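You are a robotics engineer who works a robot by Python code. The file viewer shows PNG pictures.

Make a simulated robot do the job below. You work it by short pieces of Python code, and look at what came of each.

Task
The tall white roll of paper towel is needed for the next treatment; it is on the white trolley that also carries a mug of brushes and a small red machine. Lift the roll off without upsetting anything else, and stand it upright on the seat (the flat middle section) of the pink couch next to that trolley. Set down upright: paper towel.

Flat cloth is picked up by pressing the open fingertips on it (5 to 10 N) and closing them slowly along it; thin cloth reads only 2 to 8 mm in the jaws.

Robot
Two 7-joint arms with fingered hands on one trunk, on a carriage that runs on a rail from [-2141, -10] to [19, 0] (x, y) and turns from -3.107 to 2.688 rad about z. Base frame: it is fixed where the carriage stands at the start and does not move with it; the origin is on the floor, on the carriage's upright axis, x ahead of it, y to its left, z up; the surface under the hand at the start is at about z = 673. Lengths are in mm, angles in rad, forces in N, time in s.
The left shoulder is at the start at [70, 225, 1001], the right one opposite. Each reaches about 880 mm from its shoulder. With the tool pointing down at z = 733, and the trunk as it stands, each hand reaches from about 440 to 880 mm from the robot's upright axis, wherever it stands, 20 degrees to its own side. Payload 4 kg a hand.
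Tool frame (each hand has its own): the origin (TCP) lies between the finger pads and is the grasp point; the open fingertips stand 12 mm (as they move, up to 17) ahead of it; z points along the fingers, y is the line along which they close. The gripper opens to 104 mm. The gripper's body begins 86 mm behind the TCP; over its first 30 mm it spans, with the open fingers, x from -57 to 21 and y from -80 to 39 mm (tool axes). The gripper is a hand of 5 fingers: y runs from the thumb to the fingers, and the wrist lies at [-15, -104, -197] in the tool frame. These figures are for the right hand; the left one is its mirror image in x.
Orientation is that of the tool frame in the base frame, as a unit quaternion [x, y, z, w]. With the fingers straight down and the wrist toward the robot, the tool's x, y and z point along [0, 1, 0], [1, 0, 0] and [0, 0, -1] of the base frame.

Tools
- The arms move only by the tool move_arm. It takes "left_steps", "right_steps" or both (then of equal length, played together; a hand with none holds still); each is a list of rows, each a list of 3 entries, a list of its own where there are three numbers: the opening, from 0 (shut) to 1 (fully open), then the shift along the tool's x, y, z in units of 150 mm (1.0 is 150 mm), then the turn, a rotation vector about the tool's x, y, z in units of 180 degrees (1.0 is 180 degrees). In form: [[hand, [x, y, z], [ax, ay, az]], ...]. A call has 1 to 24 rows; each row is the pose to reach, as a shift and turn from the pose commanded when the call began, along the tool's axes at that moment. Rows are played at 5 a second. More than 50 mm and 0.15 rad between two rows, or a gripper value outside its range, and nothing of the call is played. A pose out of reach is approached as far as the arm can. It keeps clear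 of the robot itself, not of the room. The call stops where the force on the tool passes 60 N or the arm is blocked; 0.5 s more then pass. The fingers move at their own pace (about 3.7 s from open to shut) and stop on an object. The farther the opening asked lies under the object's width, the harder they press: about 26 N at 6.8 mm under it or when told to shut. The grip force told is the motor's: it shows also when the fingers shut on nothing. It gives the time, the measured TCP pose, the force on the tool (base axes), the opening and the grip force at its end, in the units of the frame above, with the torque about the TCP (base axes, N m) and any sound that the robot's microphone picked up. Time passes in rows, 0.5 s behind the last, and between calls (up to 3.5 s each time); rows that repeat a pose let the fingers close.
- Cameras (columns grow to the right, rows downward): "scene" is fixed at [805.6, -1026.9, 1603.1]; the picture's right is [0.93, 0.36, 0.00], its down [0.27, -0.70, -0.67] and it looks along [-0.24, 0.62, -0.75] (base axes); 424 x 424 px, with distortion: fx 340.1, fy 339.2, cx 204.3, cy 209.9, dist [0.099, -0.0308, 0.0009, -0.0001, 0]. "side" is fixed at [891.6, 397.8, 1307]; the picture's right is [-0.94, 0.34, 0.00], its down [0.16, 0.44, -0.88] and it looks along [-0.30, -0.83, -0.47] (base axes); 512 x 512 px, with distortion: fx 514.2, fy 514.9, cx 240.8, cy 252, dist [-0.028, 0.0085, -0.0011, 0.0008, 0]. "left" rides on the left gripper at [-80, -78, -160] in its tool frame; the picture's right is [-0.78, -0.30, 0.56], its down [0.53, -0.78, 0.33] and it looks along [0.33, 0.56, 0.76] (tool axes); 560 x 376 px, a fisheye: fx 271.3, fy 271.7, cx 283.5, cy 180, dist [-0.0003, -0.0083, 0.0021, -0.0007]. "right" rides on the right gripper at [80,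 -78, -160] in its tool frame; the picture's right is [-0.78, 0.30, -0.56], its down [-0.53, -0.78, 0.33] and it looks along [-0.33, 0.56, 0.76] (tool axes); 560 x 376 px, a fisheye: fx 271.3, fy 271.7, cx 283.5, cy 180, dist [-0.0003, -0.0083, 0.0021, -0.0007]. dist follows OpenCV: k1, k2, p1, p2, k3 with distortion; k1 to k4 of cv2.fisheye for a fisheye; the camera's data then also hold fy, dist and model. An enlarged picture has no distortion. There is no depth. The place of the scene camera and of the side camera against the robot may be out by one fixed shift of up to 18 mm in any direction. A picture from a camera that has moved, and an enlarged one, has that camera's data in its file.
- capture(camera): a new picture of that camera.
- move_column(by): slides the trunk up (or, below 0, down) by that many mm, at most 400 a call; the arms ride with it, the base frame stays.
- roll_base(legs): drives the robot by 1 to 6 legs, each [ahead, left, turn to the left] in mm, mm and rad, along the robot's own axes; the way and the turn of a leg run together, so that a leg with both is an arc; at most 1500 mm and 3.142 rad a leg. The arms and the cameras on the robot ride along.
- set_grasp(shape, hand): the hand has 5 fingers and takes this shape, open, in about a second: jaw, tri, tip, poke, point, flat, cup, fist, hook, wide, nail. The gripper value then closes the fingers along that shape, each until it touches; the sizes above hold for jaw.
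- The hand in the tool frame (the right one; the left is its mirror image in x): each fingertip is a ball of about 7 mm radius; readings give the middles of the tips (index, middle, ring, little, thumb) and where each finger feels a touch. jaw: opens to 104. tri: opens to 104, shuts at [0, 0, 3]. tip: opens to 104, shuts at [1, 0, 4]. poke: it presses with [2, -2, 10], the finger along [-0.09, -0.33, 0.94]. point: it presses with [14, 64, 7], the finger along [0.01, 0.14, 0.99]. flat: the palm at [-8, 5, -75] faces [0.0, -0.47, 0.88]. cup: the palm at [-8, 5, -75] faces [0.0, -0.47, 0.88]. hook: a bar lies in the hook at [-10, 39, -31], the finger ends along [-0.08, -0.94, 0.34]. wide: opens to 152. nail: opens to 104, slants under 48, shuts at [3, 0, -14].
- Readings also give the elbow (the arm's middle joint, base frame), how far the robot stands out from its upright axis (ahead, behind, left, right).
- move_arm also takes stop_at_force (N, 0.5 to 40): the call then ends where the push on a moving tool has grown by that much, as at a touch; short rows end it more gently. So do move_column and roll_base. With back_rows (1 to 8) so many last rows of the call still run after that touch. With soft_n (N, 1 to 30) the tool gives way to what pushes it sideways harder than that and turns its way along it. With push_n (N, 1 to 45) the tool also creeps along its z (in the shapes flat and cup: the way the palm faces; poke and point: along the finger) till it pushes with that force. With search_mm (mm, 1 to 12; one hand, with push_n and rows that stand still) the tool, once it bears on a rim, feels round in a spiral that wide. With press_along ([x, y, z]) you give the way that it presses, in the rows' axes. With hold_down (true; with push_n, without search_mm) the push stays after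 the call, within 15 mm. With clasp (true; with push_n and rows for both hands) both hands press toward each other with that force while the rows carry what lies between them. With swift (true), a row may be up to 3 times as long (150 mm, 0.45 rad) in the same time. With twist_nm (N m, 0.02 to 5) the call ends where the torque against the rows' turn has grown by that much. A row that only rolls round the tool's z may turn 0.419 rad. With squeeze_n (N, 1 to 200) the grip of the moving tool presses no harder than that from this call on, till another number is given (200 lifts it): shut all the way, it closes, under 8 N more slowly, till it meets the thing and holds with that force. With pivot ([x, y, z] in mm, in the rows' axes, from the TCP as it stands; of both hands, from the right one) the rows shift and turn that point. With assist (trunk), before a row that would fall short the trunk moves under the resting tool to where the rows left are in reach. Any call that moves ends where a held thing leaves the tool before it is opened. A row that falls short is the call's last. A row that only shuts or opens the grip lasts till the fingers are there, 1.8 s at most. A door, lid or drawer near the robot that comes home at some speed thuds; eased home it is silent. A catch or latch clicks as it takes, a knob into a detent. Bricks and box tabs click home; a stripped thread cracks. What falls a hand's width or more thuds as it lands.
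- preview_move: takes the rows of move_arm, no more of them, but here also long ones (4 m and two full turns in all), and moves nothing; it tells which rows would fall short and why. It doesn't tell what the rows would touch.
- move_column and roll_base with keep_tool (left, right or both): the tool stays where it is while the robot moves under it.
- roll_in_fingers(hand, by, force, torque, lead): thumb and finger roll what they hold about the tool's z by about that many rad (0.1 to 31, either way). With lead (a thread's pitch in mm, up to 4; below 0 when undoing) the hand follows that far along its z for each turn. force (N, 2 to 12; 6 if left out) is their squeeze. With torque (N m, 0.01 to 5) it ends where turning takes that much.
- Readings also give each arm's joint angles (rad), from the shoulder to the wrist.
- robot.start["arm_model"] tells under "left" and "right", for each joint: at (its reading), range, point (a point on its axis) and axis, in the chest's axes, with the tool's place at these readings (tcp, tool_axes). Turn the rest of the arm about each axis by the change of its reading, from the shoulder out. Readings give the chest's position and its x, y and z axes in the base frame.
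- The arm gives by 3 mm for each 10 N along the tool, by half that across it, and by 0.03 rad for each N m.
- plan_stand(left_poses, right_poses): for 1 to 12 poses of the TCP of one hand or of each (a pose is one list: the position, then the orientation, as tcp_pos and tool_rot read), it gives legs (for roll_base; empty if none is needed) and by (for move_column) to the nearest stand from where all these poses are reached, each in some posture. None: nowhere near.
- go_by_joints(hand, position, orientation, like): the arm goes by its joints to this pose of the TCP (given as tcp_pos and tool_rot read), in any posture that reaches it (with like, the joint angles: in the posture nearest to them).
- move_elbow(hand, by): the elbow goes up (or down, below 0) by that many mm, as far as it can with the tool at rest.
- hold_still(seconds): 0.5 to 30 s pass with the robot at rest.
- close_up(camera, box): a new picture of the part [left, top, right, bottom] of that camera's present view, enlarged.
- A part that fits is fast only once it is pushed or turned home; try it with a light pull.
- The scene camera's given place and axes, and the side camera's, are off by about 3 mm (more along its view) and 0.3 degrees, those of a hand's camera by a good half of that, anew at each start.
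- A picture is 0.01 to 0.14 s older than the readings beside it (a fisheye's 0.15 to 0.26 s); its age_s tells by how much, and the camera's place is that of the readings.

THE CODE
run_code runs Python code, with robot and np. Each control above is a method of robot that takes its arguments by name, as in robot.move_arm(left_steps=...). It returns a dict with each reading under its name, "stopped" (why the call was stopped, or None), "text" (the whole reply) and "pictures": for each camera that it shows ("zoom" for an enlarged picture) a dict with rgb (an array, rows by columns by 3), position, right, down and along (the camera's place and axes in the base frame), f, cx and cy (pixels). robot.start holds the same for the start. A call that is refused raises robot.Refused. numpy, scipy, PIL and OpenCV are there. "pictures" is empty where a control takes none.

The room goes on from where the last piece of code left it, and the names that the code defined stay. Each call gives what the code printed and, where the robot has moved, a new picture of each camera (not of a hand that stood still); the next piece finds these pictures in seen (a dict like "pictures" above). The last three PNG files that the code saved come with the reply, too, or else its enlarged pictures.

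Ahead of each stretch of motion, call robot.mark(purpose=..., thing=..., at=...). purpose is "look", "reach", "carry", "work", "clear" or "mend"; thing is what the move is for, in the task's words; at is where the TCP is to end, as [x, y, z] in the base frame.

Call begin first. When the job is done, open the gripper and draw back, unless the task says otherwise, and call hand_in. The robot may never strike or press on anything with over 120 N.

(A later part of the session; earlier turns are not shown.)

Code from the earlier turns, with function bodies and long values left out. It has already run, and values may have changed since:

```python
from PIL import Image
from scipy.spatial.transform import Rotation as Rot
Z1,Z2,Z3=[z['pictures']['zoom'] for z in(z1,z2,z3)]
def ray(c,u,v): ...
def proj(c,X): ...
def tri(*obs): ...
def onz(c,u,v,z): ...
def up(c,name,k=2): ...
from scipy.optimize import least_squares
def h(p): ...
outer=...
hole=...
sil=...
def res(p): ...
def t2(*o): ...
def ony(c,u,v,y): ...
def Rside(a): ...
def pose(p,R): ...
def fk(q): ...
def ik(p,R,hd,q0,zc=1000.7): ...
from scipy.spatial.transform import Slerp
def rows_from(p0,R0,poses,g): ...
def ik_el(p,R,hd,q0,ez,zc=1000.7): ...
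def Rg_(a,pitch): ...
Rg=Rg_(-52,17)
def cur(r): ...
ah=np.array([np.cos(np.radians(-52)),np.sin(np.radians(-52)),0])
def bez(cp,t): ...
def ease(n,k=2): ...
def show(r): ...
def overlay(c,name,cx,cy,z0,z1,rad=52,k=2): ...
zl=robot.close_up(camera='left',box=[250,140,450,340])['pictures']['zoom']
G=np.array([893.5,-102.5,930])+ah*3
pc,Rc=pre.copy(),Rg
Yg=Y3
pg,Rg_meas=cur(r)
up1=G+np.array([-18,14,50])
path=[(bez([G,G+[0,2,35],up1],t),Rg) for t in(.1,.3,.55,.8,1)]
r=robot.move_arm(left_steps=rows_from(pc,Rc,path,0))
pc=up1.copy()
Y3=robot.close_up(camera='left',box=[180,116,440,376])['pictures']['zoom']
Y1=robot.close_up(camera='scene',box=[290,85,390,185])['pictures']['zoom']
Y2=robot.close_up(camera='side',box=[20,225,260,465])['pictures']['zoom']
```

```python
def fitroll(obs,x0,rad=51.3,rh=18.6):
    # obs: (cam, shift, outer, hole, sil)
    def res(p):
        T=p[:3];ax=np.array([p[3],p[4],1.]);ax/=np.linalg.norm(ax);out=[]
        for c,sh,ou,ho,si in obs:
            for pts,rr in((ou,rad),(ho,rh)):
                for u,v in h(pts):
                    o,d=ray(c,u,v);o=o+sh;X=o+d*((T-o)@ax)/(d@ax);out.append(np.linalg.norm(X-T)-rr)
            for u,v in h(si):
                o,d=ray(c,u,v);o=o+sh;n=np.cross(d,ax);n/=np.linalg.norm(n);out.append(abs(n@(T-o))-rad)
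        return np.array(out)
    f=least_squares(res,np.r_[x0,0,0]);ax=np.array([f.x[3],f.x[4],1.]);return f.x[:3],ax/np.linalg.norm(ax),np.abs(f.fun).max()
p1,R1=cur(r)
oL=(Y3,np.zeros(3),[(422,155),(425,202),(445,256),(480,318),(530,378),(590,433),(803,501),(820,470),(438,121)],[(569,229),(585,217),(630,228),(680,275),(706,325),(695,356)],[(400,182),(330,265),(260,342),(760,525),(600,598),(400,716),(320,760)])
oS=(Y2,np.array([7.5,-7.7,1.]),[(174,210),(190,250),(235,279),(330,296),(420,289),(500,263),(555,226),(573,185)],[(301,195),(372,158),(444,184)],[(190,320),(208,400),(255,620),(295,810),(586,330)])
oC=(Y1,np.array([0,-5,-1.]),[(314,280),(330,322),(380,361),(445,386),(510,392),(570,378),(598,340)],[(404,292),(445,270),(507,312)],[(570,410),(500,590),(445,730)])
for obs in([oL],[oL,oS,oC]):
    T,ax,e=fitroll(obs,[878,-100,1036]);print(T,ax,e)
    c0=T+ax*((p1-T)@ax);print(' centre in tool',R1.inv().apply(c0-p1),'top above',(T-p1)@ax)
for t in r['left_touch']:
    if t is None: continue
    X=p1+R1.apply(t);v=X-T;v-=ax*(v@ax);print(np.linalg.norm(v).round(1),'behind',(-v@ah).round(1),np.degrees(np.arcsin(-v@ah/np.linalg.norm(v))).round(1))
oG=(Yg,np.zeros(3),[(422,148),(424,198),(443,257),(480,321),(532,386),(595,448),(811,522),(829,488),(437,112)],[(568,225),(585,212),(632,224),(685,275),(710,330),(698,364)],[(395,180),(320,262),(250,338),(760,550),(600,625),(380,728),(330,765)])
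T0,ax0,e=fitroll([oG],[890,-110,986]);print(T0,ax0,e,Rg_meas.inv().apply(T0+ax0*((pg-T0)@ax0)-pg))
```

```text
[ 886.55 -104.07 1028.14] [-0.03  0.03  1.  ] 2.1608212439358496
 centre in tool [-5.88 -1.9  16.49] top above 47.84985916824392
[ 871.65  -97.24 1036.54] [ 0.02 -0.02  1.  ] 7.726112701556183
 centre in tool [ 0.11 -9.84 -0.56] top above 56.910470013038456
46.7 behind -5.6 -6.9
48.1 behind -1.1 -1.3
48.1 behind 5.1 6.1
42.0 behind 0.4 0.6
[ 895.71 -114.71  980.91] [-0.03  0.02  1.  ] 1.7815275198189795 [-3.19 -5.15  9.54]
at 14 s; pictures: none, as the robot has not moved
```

```python
def inv(p): return [((u+.5)*2-.5,(v+.5)*2-.5) for u,v in p]
oA=(Z3,np.zeros(3),inv(outer[2]),inv(hole[2]),inv(sil[2]))
oB=(zl,np.zeros(3),[(467,136),(467,178),(483,238),(516,305),(563,372),(618,438),(680,500),(815,576),(850,567),(862,538),(482,118)],[(606,240),(640,250),(690,295),(725,350),(734,393)],[(400,194),(290,288),(120,443),(780,601),(620,677),(400,780)])
def fit2(obs,x0,ax=np.array([0,0,1.])):
    def res(p):
        T=p[:3];rad,rh=p[3:];out=[]
        for c,sh,ou,ho,si in obs:
            for pts,rr in((ou,rad),(ho,rh)):
                for u,v in h(pts):
                    o,d=ray(c,u,v);X=o+d*((T-o)@ax)/(d@ax);out.append(np.linalg.norm(X-T)-rr)
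            for u,v in h(si):
                o,d=ray(c,u,v);n=np.cross(d,ax);n/=np.linalg.norm(n);out.append(abs(n@(T-o))-rad)
        return np.array(out)
    f=least_squares(res,np.r_[x0,51,18]);return f.x,f.fun
print(fit2([oA,oB],[894,-102,986]))
for o_ in(oA,oB):
    print(np.array([onz(o_[0],u,v,986)[:2]-[893.5,-102.5] for u,v in h(o_[2])]).T)
# flap corners as rigid markers
print('flap top',t2((Z3,557,455),(zl,773,578)),t2((Z3,526,479),(zl,699,522)))
for nm,c,pts in(('grip',Yg,[(716,544),(636,492),(128,860),(78,837)]),('lift',Y3,[(708,521),(631,473),(124,849),(76,828)])):
    print(nm,[R1.inv().apply(ray(c,u/2,v/2)[1]) for u,v in pts])
```

```text
(array([ 897.63, -103.71,  984.49,   52.07,   18.94]), array([-0.49, -0.03, -0.74, -2.43, -2.69, -2.36, -1.12,  0.08,  0.36,  0.43,  0.69, -0.67, -2.02, -0.89,  0.04,  1.6 ,  1.15,  0.65,  3.  ,  5.3 ,
       -0.29, -2.39, -3.69, -0.61, -0.47,  0.91,  1.94,  1.72,  1.83,  2.16,  1.27,  0.88,  0.51, -1.15, -1.49, -0.11,  1.3 ,  0.54,  0.55, -1.65,
       -1.03, -1.71,  0.76,  0.52, -0.17]))
[[ 16.4  -2.4 -20.8 -36.2 -44.7 -46.8 -42.2 -30.3 -14.6   3.6  21.8]
 [ 48.2  50.4  44.3  29.7  12.9  -6.  -25.4 -41.5 -50.6 -53.5 -50. ]]
[[  6.3  -9.1 -24.3 -36.  -43.8 -49.4 -52.6 -44.5 -33.9 -21.7  18.7]
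 [ 51.3  50.8  46.9  39.6  29.9  18.8   6.2 -25.8 -37.9 -45.5  47.6]]
flap top (array([ 846.8, -121.8,  983.3]), [np.float64(1.1), np.float64(1.1)]) (array([ 847.8, -106.5,  982.2]), [np.float64(1.0), np.float64(1.0)])
grip [array([0.23, 0.15, 0.96]), array([0.27, 0.22, 0.93]), array([0.77, 0.06, 0.63]), array([0.8 , 0.09, 0.6 ])]
lift [array([0.22, 0.17, 0.96]), array([0.27, 0.24, 0.93]), array([0.78, 0.07, 0.63]), array([0.8 , 0.1 , 0.59])]
at 14 s; pictures: none, as the robot has not moved
```

```python
o1=(Z1,0,inv(outer[0]),inv(hole[0]),inv(sil[0])[2:]);o2=(Z2,0,inv(outer[1]),inv(hole[1]),inv(sil[1])[:4])
def eres(ob,sh,T,Rr,a,b,k):
    c,_,ou,ho,si=ob;out=[];S=np.array([1/a,1/b,1]);m=(a+b)/2
    def rr(u,v):
        o,d=ray(c,u,v);return Rr.inv().apply(o+sh-T)*S,Rr.inv().apply(d)*S
    for pts,q in((ou,1),(ho,k)):
        for u,v in h(pts):
            o,d=rr(u,v);X=o-d*o[2]/d[2];out.append((np.hypot(*X[:2])-q)*m)
    for u,v in h(si):
        o,d=rr(u,v);n=np.array([-d[1],d[0]]);n/=np.linalg.norm(n);out.append((abs(n@o[:2])-1)*m)
    return out
def res(p):
    T0=p[:3];R0_=Rot.from_euler('z',p[3]);a,b,k=p[4:7];s1=p[7:10];s2=p[10:13];T1=p[13:16];R1_=Rot.from_rotvec(p[16:19])
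    return np.r_[eres(oA,0,T0,R0_,a,b,k),eres(oB,0,T0,R0_,a,b,k),eres(o1,s1,T0,R0_,a,b,k),eres(o2,s2,T0,R0_,a,b,k),
      eres(oL,0,T1,R1_,a,b,k),eres(oC,s1,T1,R1_,a,b,k),eres(oS,s2,T1,R1_,a,b,k),(s1-s2)/8,s1/30]
f=least_squares(res,np.r_[894,-102,984,0,47,52,.36,np.zeros(6),875,-98,1034,0,0,0]);print(f.x,np.abs(f.fun).max(),f.fun.std())
T=f.x[13:16];ax=Rot.from_rotvec(f.x[16:19]).apply([0,0,1]);c0=T+ax*((p1-T)@ax);print(np.degrees(ax[:2]),'centre in tool',R1.inv().apply(c0-p1))
for t in r['left_touch']:
    if t is None: continue
    X=p1+R1.apply(t);v=X-T;v-=ax*(v@ax);print(np.linalg.norm(v).round(1),'behind',(-v@ah).round(1))
fe=f.x.copy()
```

```text
[ 897.73 -103.9   983.83   -0.41   49.34   51.62    0.36    4.38    2.6    -9.65   11.39  -10.15   -2.    875.42  -99.45 1033.95    0.01    0.01
    0.65] 6.479805484409784 1.892860481284111
[ 0.86 -0.36] centre in tool [-1.24 -8.48  3.96]
44.9 behind -0.9
46.9 behind 3.7
47.7 behind 10.1
43.6 behind 5.1
at 14 s; pictures: none, as the robot has not moved
```

```python
mid=np.array([690,-85,980.]);Rm=Rg_(-62,17)
robot.mark(purpose='carry',thing='paper towel roll',at=mid.tolist())
sl=Slerp([0,1],Rot.concatenate([Rc,Rm]))
path=[(bez([pc,[790,-50,988],mid],t),sl(t)) for t in ease(9)]
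r=robot.move_arm(left_steps=rows_from(pc,Rc,path,0));pc,Rc=mid.copy(),Rm
show(r)
if r['stopped'] is None and r['left_gripper_width']>72 and np.linalg.norm(cur(r)[0]-mid)<10:
    B=Rot.from_euler('z',-.7)
    robot.mark(purpose='carry',thing='paper towel roll',at=B.apply(mid).tolist())
    r=robot.roll_base(legs=[[0,0,-.7]]);show(r)
Y4=robot.close_up(camera='left',box=[180,116,440,376])['pictures']['zoom']
Image.fromarray(np.hstack([Y3['rgb'],Y4['rgb']])).save('a.png')
```

```text
Traceback (most recent call last):
  File "code19", line 4, in <module>
    path=[(bez([pc,[790,-50,988],mid],t),sl(t)) for t in ease(9)]
                                         ~~^^^
ValueError: Interpolation times must be within the range [0, 1], both inclusive.
at 14 s; pictures: none, as the robot has not moved
```

```python
_e=ease
def ease(n,k=2): return np.clip(_e(n,k),0,1)
path=[(bez([pc,[790,-50,988],mid],t),sl(t)) for t in ease(9)]
r=robot.move_arm(left_steps=rows_from(pc,Rc,path,0));pc,Rc=mid.copy(),Rm
show(r)
if r['stopped'] is None and r['left_gripper_width']>72 and np.linalg.norm(cur(r)[0]-mid)<10:
    B=Rot.from_euler('z',-.7)
    robot.mark(purpose='carry',thing='paper towel roll',at=B.apply(mid).tolist())
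    r=robot.roll_base(legs=[[0,0,-.7]]);show(r)
Y4=robot.close_up(camera='left',box=[180,116,440,376])['pictures']['zoom']
Image.fromarray(np.hstack([Y3['rgb'],Y4['rgb']])).save('a.png')
```

```text
stopped None
t 16.7
left_tcp_pos [690.6, -85.3, 980.0]
left_tool_rot [0.415, 0.689, -0.305, 0.51]
left_contact_force [0.0, -0.3, -2.2]
left_torque [0.01, 0.0, 0.01]
left_gripper_width 80.0
left_finger_force 15.1
left_shape wide
left_fingertips [[-6.6, 42.1, 4.8], [11.9, 42.7, 4.9], [27.7, 41.7, 0.8], [42.2, 40.8, -12.1], [-0.3, -56.3, 1.5]]
left_touch [[-6.1, 38.1, 4.3], [11.0, 37.2, 4.7], [27.2, 36.3, 2.7], None, [-0.1, -50.2, -3.2]]
left_joint angles [1.447, 1.058, -1.349, 2.068, 0.335, -1.1, 2.684]
left_elbow [453.2, 350.5, 981.4]
left joints allow a turn about the tool's z of [1.396, -1.571]
robot x, y, heading [-2.5, 2.0, -0.453]
chest position [-0.1, -0.1, 999.2]
stopped stopped in leg 1: the held thing left the tool; the commanded pose is now the measured one
t 20.0
left_tcp_pos [496.0, -486.7, 979.5]
left_tool_rot [0.613, 0.52, -0.453, 0.386]
left_contact_force [0.5, -0.2, -0.2]
left_torque [-0.02, 0.0, -0.02]
left_gripper_width 10.1
left_finger_force 0.0
left_shape wide
left_fingertips [[-6.4, 2.9, 4.9], [10.7, 6.0, 4.1], [27.1, 16.1, -0.7], [42.6, 14.3, -11.9], [-0.4, -22.6, 4.1]]
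left_joint angles [1.449, 1.058, -1.347, 2.068, 0.339, -1.1, 2.683]
left_elbow [568.5, 2.3, 981.4]
robot x, y, heading [0.4, -1.4, -1.104]
chest position [-0.4, -0.0, 999.2]
at 20 s; pictures: scene, right, left, side, a.png
```

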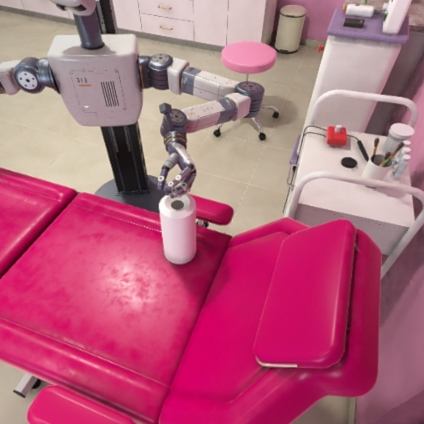

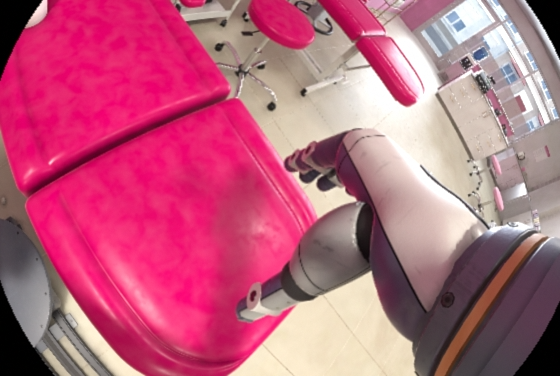

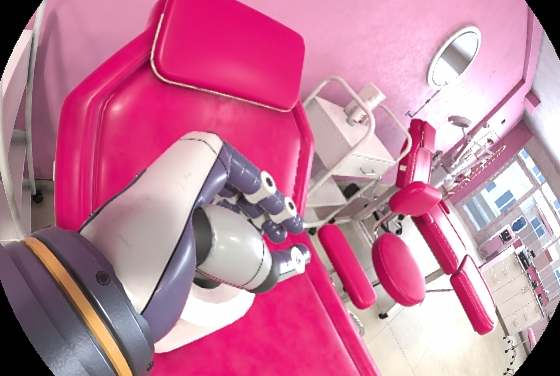

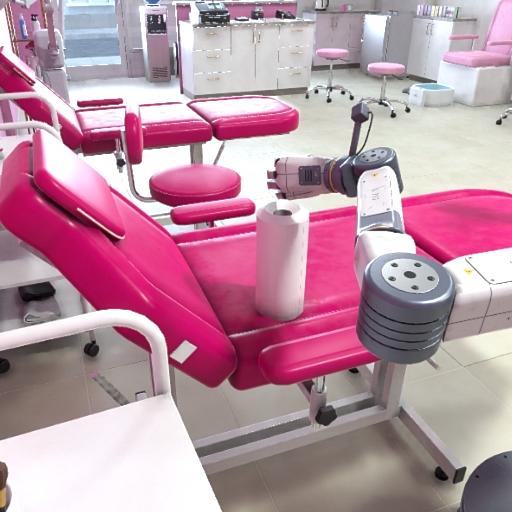

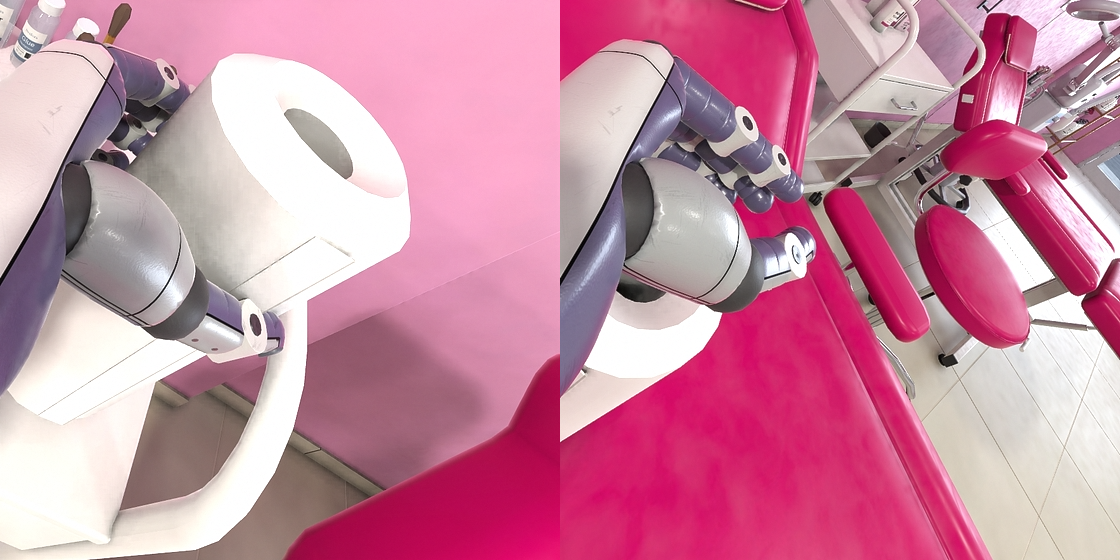

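```python
print(r['text'])
W1=robot.close_up(camera='scene',box=[120,155,240,275])['pictures']['zoom'];up(W1,'a.png')
W2=robot.close_up(camera='side',box=[190,145,390,345])['pictures']['zoom'];up(W2,'b.png')
W3=robot.close_up(camera='left',box=[130,236,270,376])['pictures']['zoom'];up(W3,'c.png')
```

```text
t: 20.0
left_tcp_pos: [496.0, -486.7, 979.5]
left_tool_rot: [0.613, 0.52, -0.453, 0.386]
left_contact_force: [0.5, -0.2, -0.2]
left_torque: [-0.02, 0.0, -0.02]
left_gripper_width: 10.1
left_finger_force: 0.0
left_shape: wide
left_fingertips: [[-6.4, 2.9, 4.9], [10.7, 6.0, 4.1], [27.1, 16.1, -0.7], [42.6, 14.3, -11.9], [-0.4, -22.6, 4.1]]
left_joint angles: [1.449, 1.058, -1.347, 2.068, 0.339, -1.1, 2.683]
left_elbow: [568.5, 2.3, 981.4]
right_tcp_pos: [-250.2, -533.2, 1036.0]
right_tool_rot: [0.973, 0.23, 0.002, 0.001]
right_contact_force: [0.0, -0.7, -0.2]
right_torque: [0.01, 0.02, -0.01]
right_gripper_width: 103.8
right_finger_force: 0.0
right_shape: jaw
right_fingertips: [[5.3, 58.3, 3.1], [-10.9, 59.2, 3.2], [-28.0, 58.8, 0.1], [-43.3, 56.8, -18.6], [0.2, -58.6, 2.9]]
right_joint angles: [0.152, 1.45, 0.803, 1.993, 1.6, -1.89, 0.356]
right_elbow: [-465.7, -330.1, 976.0]
trunk travel left (down, up): [-495.0, 445.0]
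robot x, y, heading: [0.4, -1.4, -1.104]
stands out: [675.0, 1162.0, 582.0, 2172.0]
chest position: [-0.4, -0.0, 999.2]
chest axes: [[0.4482, -0.894, 0.0], [0.894, 0.4482, 0.0], [0.0, 0.0, 1.0]]
heard: thud
stopped in leg 1: the held thing left the tool; the commanded pose is now the measured one
at 20 s; pictures: a.png, b.png, c.png
```

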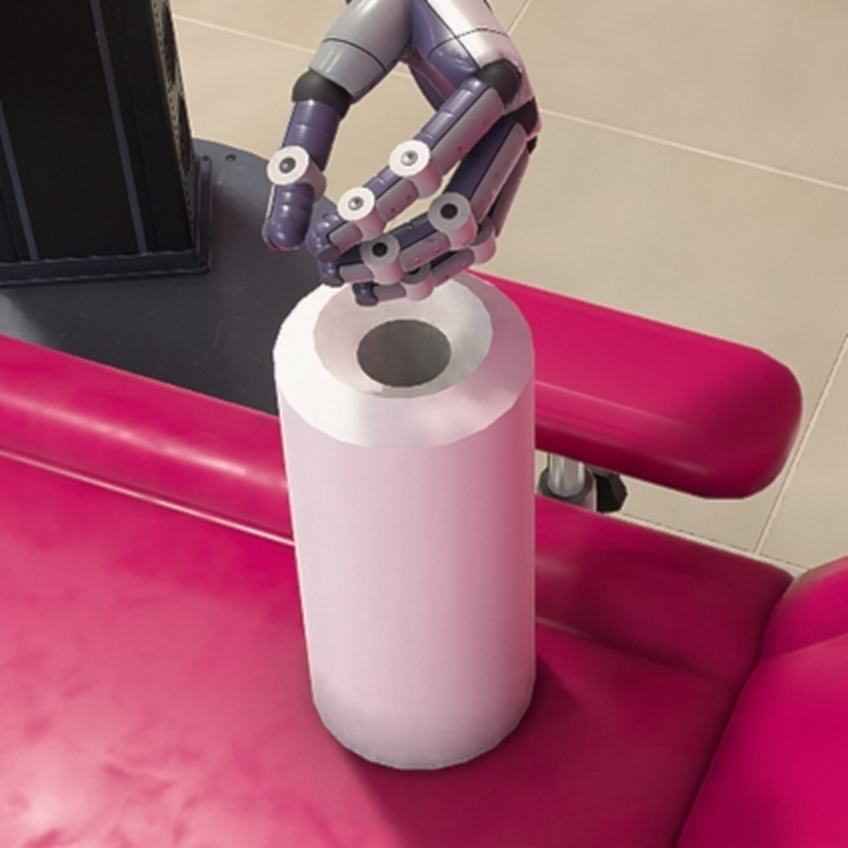

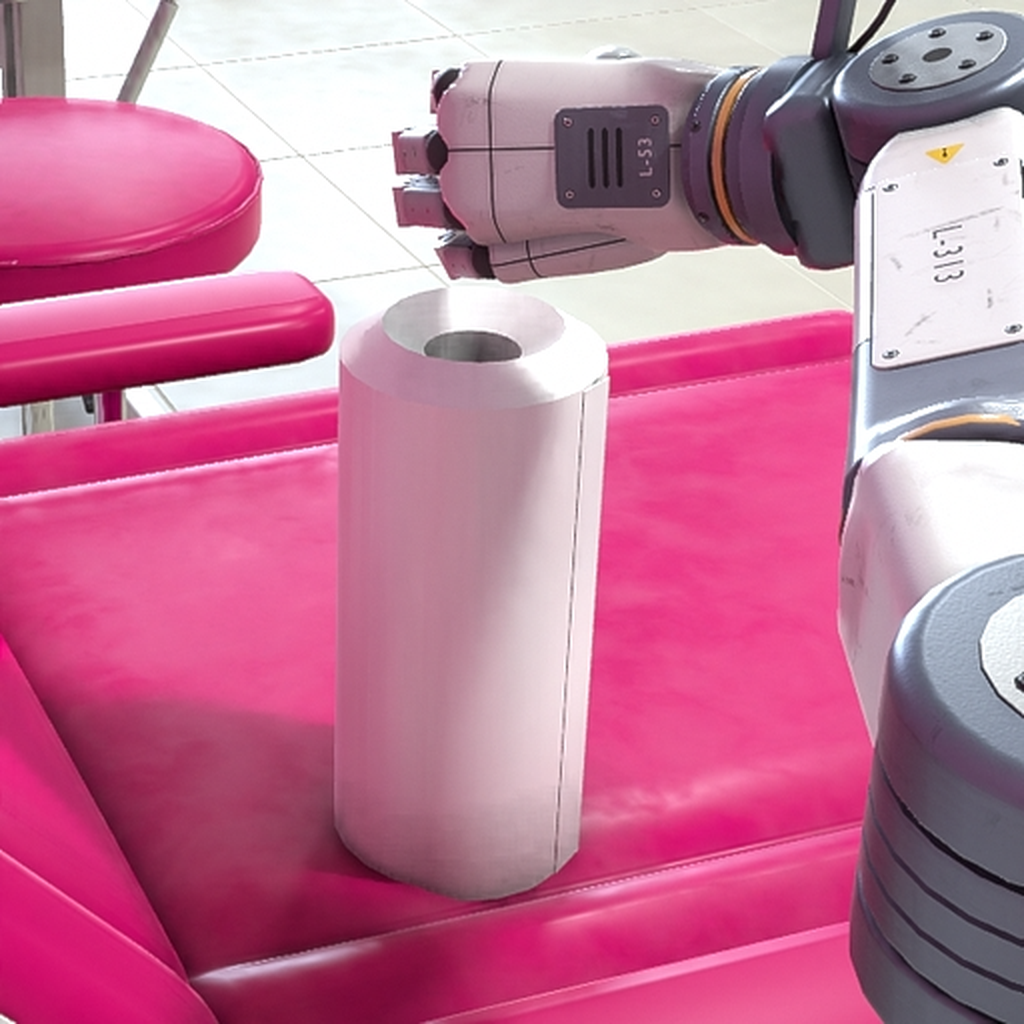

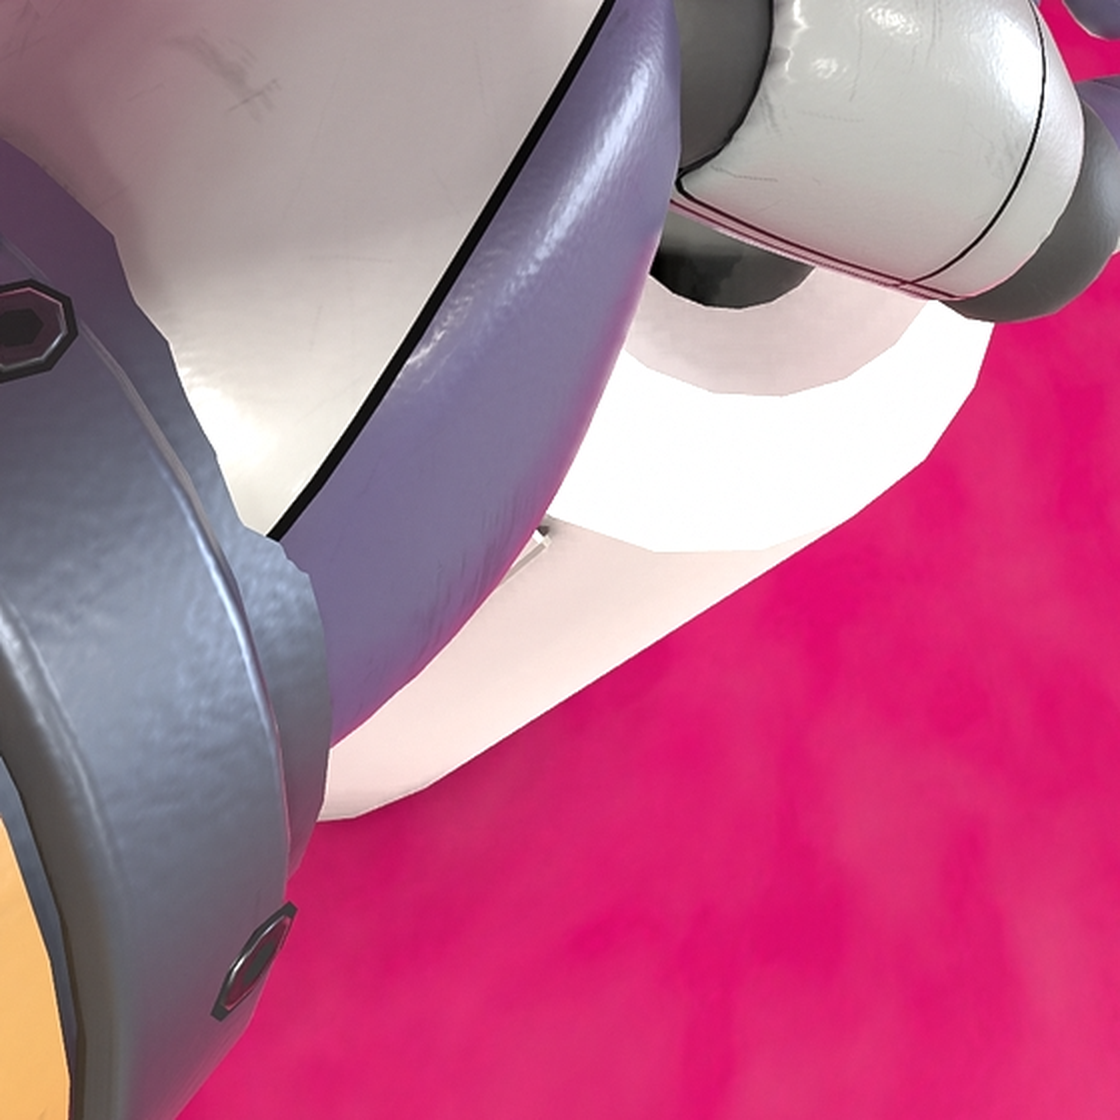

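```python
w1=(W1,0,[(273,358),(282,396),(308,425),(348,444),(390,449),(440,446),(485,428),(518,400),(534,365),(530,325)],[(357,355),(402,319),(452,350),(405,387)],[(290,490),(302,600),(313,700),(535,450),(536,650)])
w2=(W2,0,[(341,357),(352,377),(388,396),(445,407),(500,408),(555,398),(595,382),(608,360)],[(424,348),(470,331),(522,350)],[(338,450),(335,800),(602,450),(580,830)])
w3=(W3,0,[(550,518),(655,550),(755,550),(846,521),(922,464),(974,388),(993,328)],[(651,277),(700,303),(738,309),(775,301),(812,272)],[(770,572),(600,678),(430,783)])
def res(p):
    T=p[:3];Rr=Rot.from_rotvec([p[3],p[4],0]);s1=p[5:8];s2=p[8:11]
    return np.r_[eres(w1,s1,T,Rr,p[11],p[11],.36),eres(w2,s2,T,Rr,p[11],p[11],.36),eres(w3,0,T,Rr,p[11],p[11],.36),(s1-[2,-4,-2])/3,(s2-[9,-8,0])/3]
f=least_squares(res,np.r_[515,-450,900,0,0,np.zeros(6),50]);print(f.x,np.degrees(f.x[3:5]),f.fun.std(),np.abs(f.fun).max())
print(t2((W1,404,353),(W2,473,349)))
for o_ in(w1,w2,w3):
    print(np.array([onz(o_[0],u,v,f.x[2])[:2]-f.x[:2] for u,v in h(o_[2])]).T)
# widths seen from each camera
for o_,T in((w1,f.x[:3]),(w2,f.x[:3]),(o1,[894,-102,985]),((Z2,0,0,0,inv(sil[1])),[885,-96,985]),(oA,[894,-102,985]),(oB,[894,-102,985]),(oL,[875,-99,1030])):
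    ds=[]
    for u,v in h(o_[4]):
        o,d=ray(o_[0],u,v);n=np.array([-d[1],d[0]]);n/=np.linalg.norm(n);ds.append(n@(np.array(T[:2])-o[:2]))
    print(np.array(ds))
p2,R2=cur(r)
tips=p2+R2.apply(r['left_fingertips']);print(proj(W1,tips)*2)
```

```text
[ 506.86 -457.78  899.37   -0.01    0.01    2.12   -6.71   -4.04   10.46  -11.51    4.07   51.75] [-0.45  0.57] 0.6351692455056199 2.343586134954187
(array([ 499.5, -444. ,  895.8]), [np.float64(2.5), np.float64(2.5)])
[[-50.96 -38.86 -22.86  -4.26  11.84  29.14  41.74  48.24  47.24  37.54]
 [-11.42 -28.42 -38.42 -41.62 -38.22 -29.92 -15.32   2.68  22.08  41.68]]
[[ 42.94  45.74  39.54  23.64   5.24 -17.36 -37.56 -51.16]
 [  8.08  26.48  46.68  62.58  70.28  69.38  61.68  45.38]]
[[-37.06 -45.56 -50.56 -51.96 -49.06 -41.76 -34.06]
 [ 36.08  24.08  10.88  -3.32 -18.22 -31.72 -39.42]]
[-50.27 -52.12 -53.95  51.5   49.36]
[-37.37 -36.33  66.57  68.25]
[51.2  51.25 51.31]
[-53.47 -53.04 -52.7  -53.1   51.09  50.67]
[-50.55 -52.88 -55.16  52.98  50.9   49.61]
[-50.   -50.61 -49.94  51.46  51.22  50.54]
[-46.04 -45.67 -46.16  47.32  45.43  47.21  47.49]
[[324.41 275.6 ]
 [344.08 299.85]
 [383.89 320.66]
 [404.22 314.68]
 [272.04 257.  ]]
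at 20 s; pictures: none, as the robot has not moved
```

```python
pc,Rc=cur(r)
C2=np.array([507,-458,822.]);a2=-102;R2=Rg_(a2,17)
ah2=np.array([np.cos(np.radians(a2)),np.sin(np.radians(a2)),0]);ay2=R2.apply([0,1,0])
pre2=C2-ah2*22+ay2*3
top=np.r_[(C2-ah2*28)[:2],965]
sl=Slerp([0,1],Rot.concatenate([Rc,R2]))
path=[(bez([pc,np.r_[top[:2],982],top],t),sl(t)) for t in ease(12)]+[(top+(pre2-top)*t,R2) for t in ease(9,3)]
rows=rows_from(pc,Rc,path,1)
print(robot.preview_move(left_steps=rows+rows_from(pc,Rc,[(C2+ah2*8,R2),([380,-590,835],Rg_(-115,17))],1))['text'])
q=np.array(r['left_joint angles'])
for i,(p,R) in enumerate(path):
    q,e,el=ik(p,R,-1.104,q);print(round(.2*(i+1),1),p,q,round(e,1),el)
```

```text
every row is in reach
left fingertips at the last pose, as now bent (base frame): [[381.0, -596.0, 841.0], [384.0, -592.0, 825.0], [393.0, -587.0, 811.0], [398.0, -572.0, 799.0], [366.0, -586.0, 835.0]]
0.2 [ 497.1  -483.02  979.64] [ 1.44  1.07 -1.35  2.08  0.33 -1.1   2.69] 0.0 [571.04   7.17 982.03]
0.4 [ 499.2  -476.04  979.8 ] [ 1.44  1.09 -1.35  2.1   0.34 -1.09  2.68] 0.0 [571.75  15.49 982.73]
0.6 [ 502.06 -466.51  979.72] [ 1.44  1.12 -1.34  2.12  0.35 -1.07  2.68] 0.0 [572.4   27.09 983.68]
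0.8 [ 504.58 -458.1   979.25] [ 1.44  1.16 -1.34  2.14  0.35 -1.05  2.68] 0.0 [572.64  37.58 984.47]
1.0 [ 506.77 -450.8   978.38] [ 1.43  1.18 -1.34  2.15  0.36 -1.04  2.68] 0.0 [572.57  46.9  985.09]
1.2 [ 508.62 -444.63  977.12] [ 1.43  1.21 -1.34  2.16  0.36 -1.02  2.68] 0.0 [572.3   55.02 985.54]
1.4 [ 510.13 -439.59  975.48] [ 1.43  1.23 -1.34  2.17  0.36 -1.    2.68] 0.0 [571.91  61.87 985.8 ]
1.6 [ 511.31 -435.66  973.45] [ 1.42  1.24 -1.35  2.18  0.36 -0.99  2.68] 0.0 [571.49  67.45 985.85]
1.8 [ 512.15 -432.86  971.02] [ 1.41  1.26 -1.35  2.19  0.35 -0.97  2.68] 0.0 [571.09  71.72 985.67]
2.0 [ 512.65 -431.17  968.21] [ 1.41  1.26 -1.35  2.19  0.35 -0.96  2.69] 0.0 [570.77  74.68 985.26]
2.2 [ 512.8  -430.67  966.11] [ 1.4   1.27 -1.35  2.19  0.34 -0.95  2.69] 0.0 [570.62  75.91 984.84]
2.4 [ 512.82 -430.61  965.  ] [ 1.4   1.27 -1.35  2.19  0.34 -0.95  2.69] 0.0 [570.56  76.3  984.58]
2.6 [ 512.89 -430.88  959.04] [ 1.39  1.27 -1.36  2.19  0.32 -0.94  2.7 ] 0.0 [570.47  76.41 982.88]
2.8 [ 513.03 -431.42  947.12] [ 1.36  1.27 -1.37  2.19  0.27 -0.93  2.73] 0.0 [570.26  76.44 979.4 ]
3.0 [ 513.24 -432.24  929.25] [ 1.32  1.26 -1.38  2.18  0.21 -0.92  2.78] 0.0 [569.92  76.04 974.04]
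3.2 [ 513.52 -433.32  905.42] [ 1.27  1.26 -1.4   2.17  0.12 -0.91  2.83] 0.0 [569.39  74.75 966.53]
3.4 [ 513.81 -434.4   881.58] [ 1.21  1.24 -1.42  2.15  0.03 -0.89  2.89] 0.0 [568.7   72.67 958.55]
3.6 [ 514.09 -435.48  857.75] [ 1.16  1.23 -1.43  2.12 -0.06 -0.88  2.95] 0.0 [567.79  69.91 950.04]
3.8 [ 514.3  -436.29  839.88] [ 1.12  1.21 -1.44  2.1  -0.12 -0.87  2.99] 0.0 [566.92  67.46 943.31]
4.0 [ 514.44 -436.83  827.96] [ 1.07  1.2  -1.41  2.08 -0.16 -0.87  3.  ] 0.0 [565.56  66.63 935.48]
4.2 [ 514.51 -437.1   822.  ] [ 1.03  1.19 -1.39  2.07 -0.17 -0.86  3.  ] 0.0 [564.44  66.71 930.03]
at 20 s; pictures: scene, side
```

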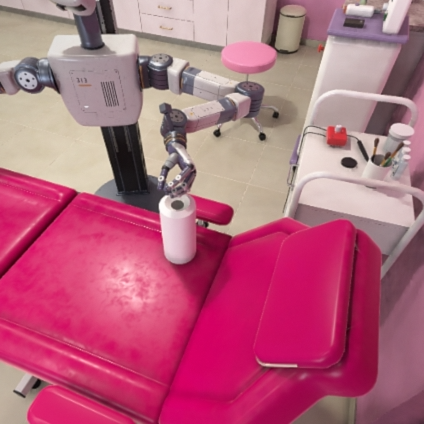

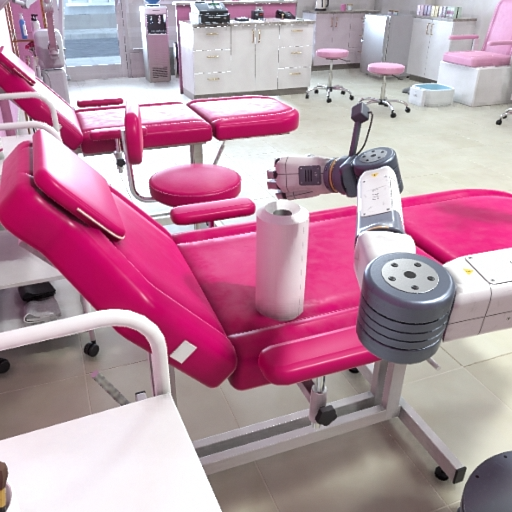

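```python
top[2]=975
robot.mark(purpose='mend',thing='paper towel roll',at=pre2.tolist())
path=[(pc+(top-pc)*t,sl(t)) for t in ease(15)]
r=robot.move_arm(left_steps=rows_from(pc,Rc,path,1));pc,Rc=top.copy(),R2;show(r)
La=r['pictures']['left']
if r['stopped'] is None and r['left_gripper_width']>135:
    path=[(top+(pre2-top)*t,R2) for t in ease(9,3)]
    r=robot.move_arm(left_steps=rows_from(pc,Rc,path,1));pc=pre2.copy();show(r)
V=robot.close_up(camera='left',box=[180,76,480,376])['pictures']['zoom']
overlay(La,'a.png',507,-458,678,899,51.5);overlay(V,'b.png',507,-458,678,899,51.5)
```

```text
stopped None
t 23.8
left_tcp_pos [513.2, -431.3, 976.7]
left_tool_rot [0.626, 0.505, -0.461, 0.376]
left_contact_force [0.3, -0.3, -0.4]
left_torque [0.02, 0.01, 0.02]
left_gripper_width 151.5
left_finger_force 0.0
left_shape wide
left_fingertips [[-6.3, 82.2, -14.2], [10.1, 83.8, -12.4], [28.0, 84.3, -16.8], [45.0, 76.3, -36.6], [0.2, -83.9, -15.8]]
left_joint angles [1.405, 1.269, -1.319, 2.189, 0.377, -0.965, 2.658]
left_elbow [569.5, 71.2, 984.5]
left joints allow a turn about the tool's z of [1.047, -1.222]
robot x, y, heading [0.4, -1.4, -1.104]
chest position [-0.4, -0.0, 999.2]
Traceback (most recent call last):
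  File "code24", line 5, in <module>
    La=r['pictures']['left']
       ~~~~~~~~~~~~~^^^^^^^^
KeyError: 'left'
at 24 s; pictures: scene, left, side
```

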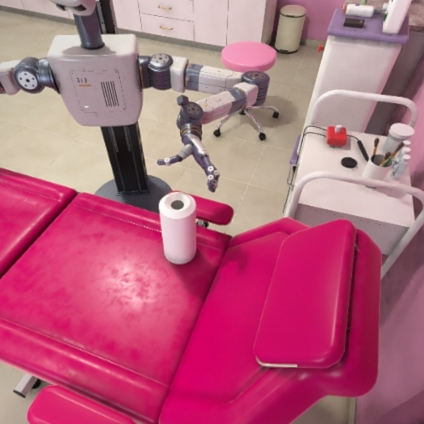

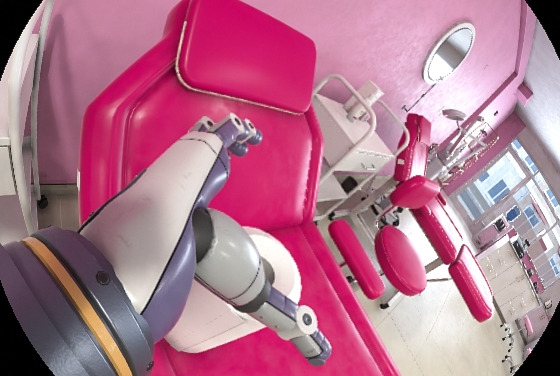

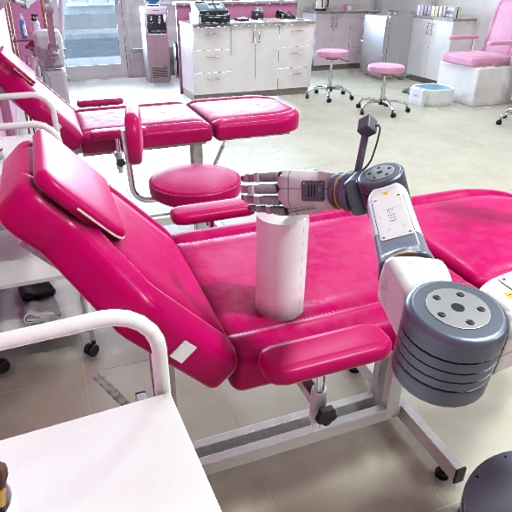

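```python
La=seen['left']
path=[(top+(pre2-top)*t,R2) for t in ease(9,3)]
r=robot.move_arm(left_steps=rows_from(pc,Rc,path,1));pc=pre2.copy();show(r)
V=robot.close_up(camera='left',box=[180,76,480,376])['pictures']['zoom']
overlay(La,'a.png',507,-458,678,899,51.5);overlay(V,'b.png',507,-458,678,899,51.5)
```

```text
stopped None
t 26.0
left_tcp_pos [515.2, -436.6, 823.5]
left_tool_rot [0.626, 0.505, -0.461, 0.376]
left_contact_force [0.3, 0.5, 0.3]
left_torque [-0.01, 0.04, -0.02]
left_gripper_width 151.5
left_finger_force 0.0
left_shape wide
left_fingertips [[-6.3, 82.2, -14.2], [10.1, 83.8, -12.4], [28.0, 84.3, -16.8], [45.0, 76.3, -36.6], [0.2, -83.9, -15.8]]
left_joint angles [0.911, 1.187, -1.241, 2.079, -0.155, -0.86, 2.934]
left_elbow [562.3, 70.5, 916.1]
left joints allow a turn about the tool's z of [0.698, -1.92]
robot x, y, heading [0.4, -1.4, -1.104]
chest position [-0.4, -0.0, 998.4]
at 26 s; pictures: scene, left, side, a.png, b.png
```

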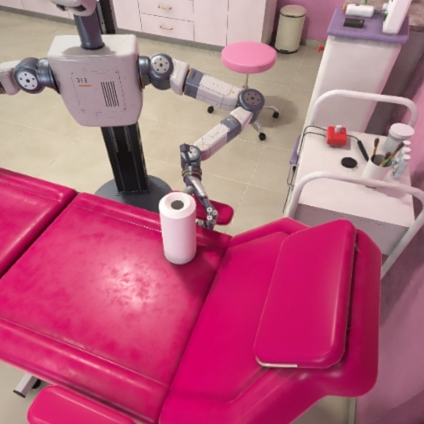

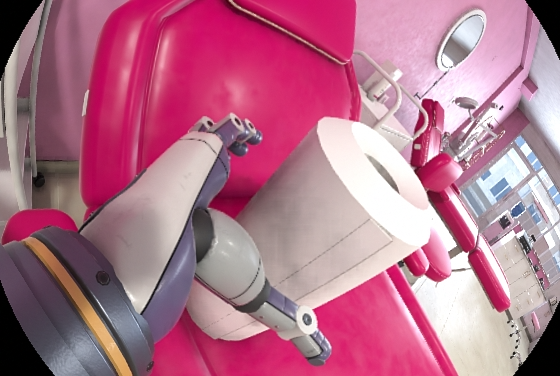

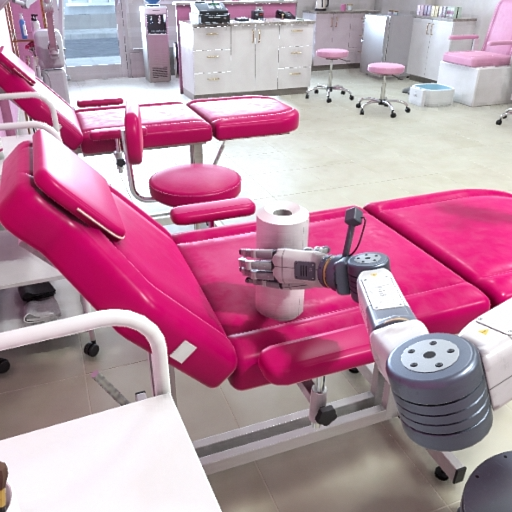

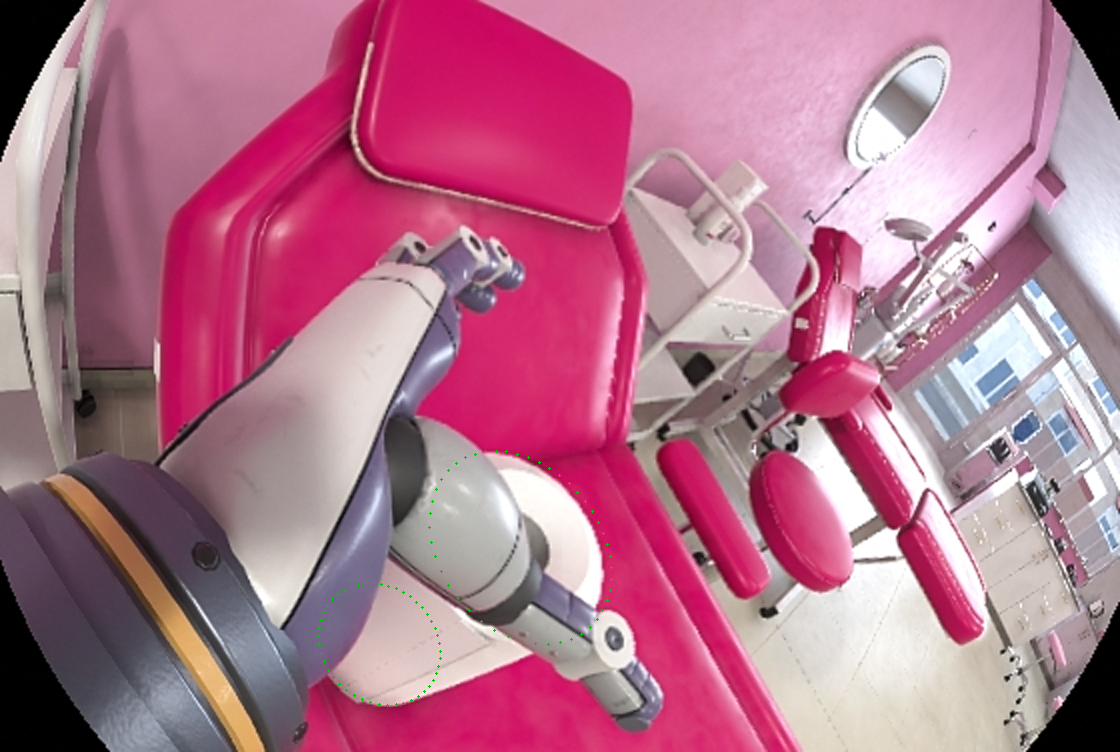

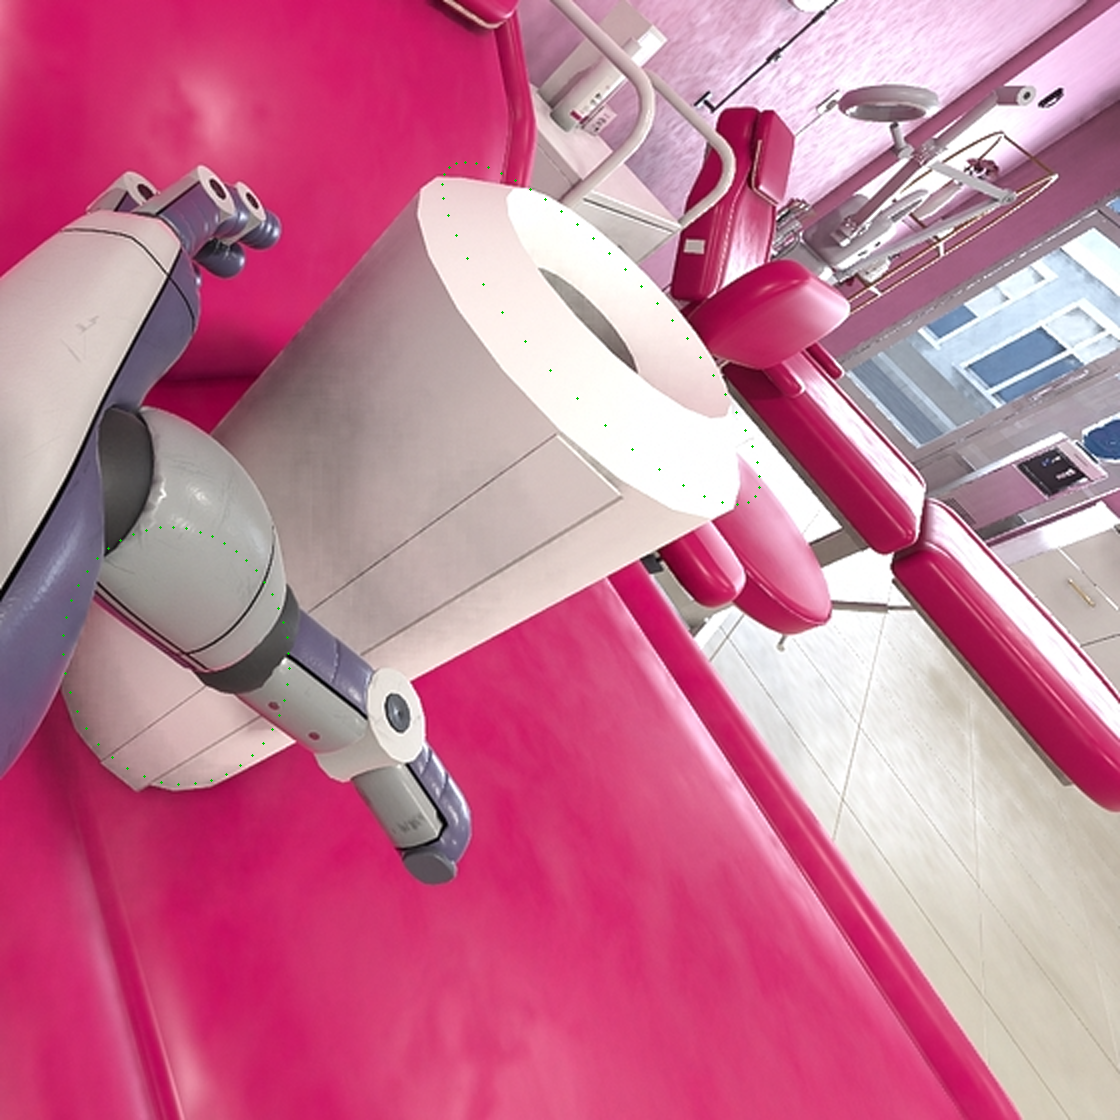

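```python
oV=(V,0,[(420,193),(419,215),(430,265),(455,316),(494,372),(545,426),(630,486),(712,517),(735,506),(738,484),(436,177)],[],[(370,255),(300,332),(222,423),(640,560),(540,613),(420,680),(280,750)])
wa=(La,0,[(510,457),(560,480),(590,520),(602,570)],[],[(500,670),(420,697)])
def res(p):
    T=p[:3];Rr=Rot.from_rotvec([p[3],p[4],0])
    return np.r_[eres(oV,0,T,Rr,51.3,51.3,.36),eres(w3,0,T,Rr,51.3,51.3,.36),eres(wa,0,T,Rr,51.3,51.3,.36),p[3:5]*50]
f=least_squares(res,np.r_[507,-458,895,0,0]);print(f.x,np.degrees(f.x[3:]),f.fun.std())
assert np.linalg.norm(f.x[:2]-C2[:2])<6
G2=np.r_[f.x[:2],822]+ah2*9+ay2*5
robot.mark(purpose='mend',thing='paper towel roll',at=G2.tolist())
path=[(pc+(G2-pc)*t,R2) for t in(.25,.6,.88,1,1,1)]
r=robot.move_arm(left_steps=rows_from(pc,Rc,path,[1,1,1,.95,0,0]),squeeze_n=15);pc=G2.copy();show(r)
V2=robot.close_up(camera='left',box=[180,76,480,376])['pictures']['zoom']
overlay(V2,'b.png',*f.x[:2],f.x[2]-221,f.x[2],51.3)
_=robot.close_up(camera='side',box=[190,145,390,345])
```

```text
[ 507.43 -458.92  892.5    -0.04    0.  ] [-2.29  0.28] 1.4076845673785368
stopped None
t 32.5
left_tcp_pos [511.5, -469.8, 823.2]
left_tool_rot [0.625, 0.506, -0.46, 0.376]
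left_contact_force [-0.6, 0.3, 0.3]
left_mean force [-0.41, 0.51, 0.1]
left_torque [-0.01, 0.02, 0.03]
left_gripper_width 143.9
left_finger_force 5.0
left_shape wide
left_fingertips [[-6.2, 75.1, -9.2], [10.2, 76.9, -10.0], [27.1, 73.2, -8.3], [43.2, 69.1, -27.8], [-1.0, -74.9, -9.2]]
left_touch [None, None, None, None, [0.8, -42.7, -34.5]]
left_joint angles [0.834, 1.066, -1.103, 1.998, -0.11, -0.866, 2.806]
left_elbow [553.1, 42.5, 887.9]
left joints allow a turn about the tool's z of [0.873, -2.094]
robot x, y, heading [0.4, -1.4, -1.104]
chest position [-0.3, 0.3, 1001.3]
at 34 s; pictures: scene, left, side, b.png
```

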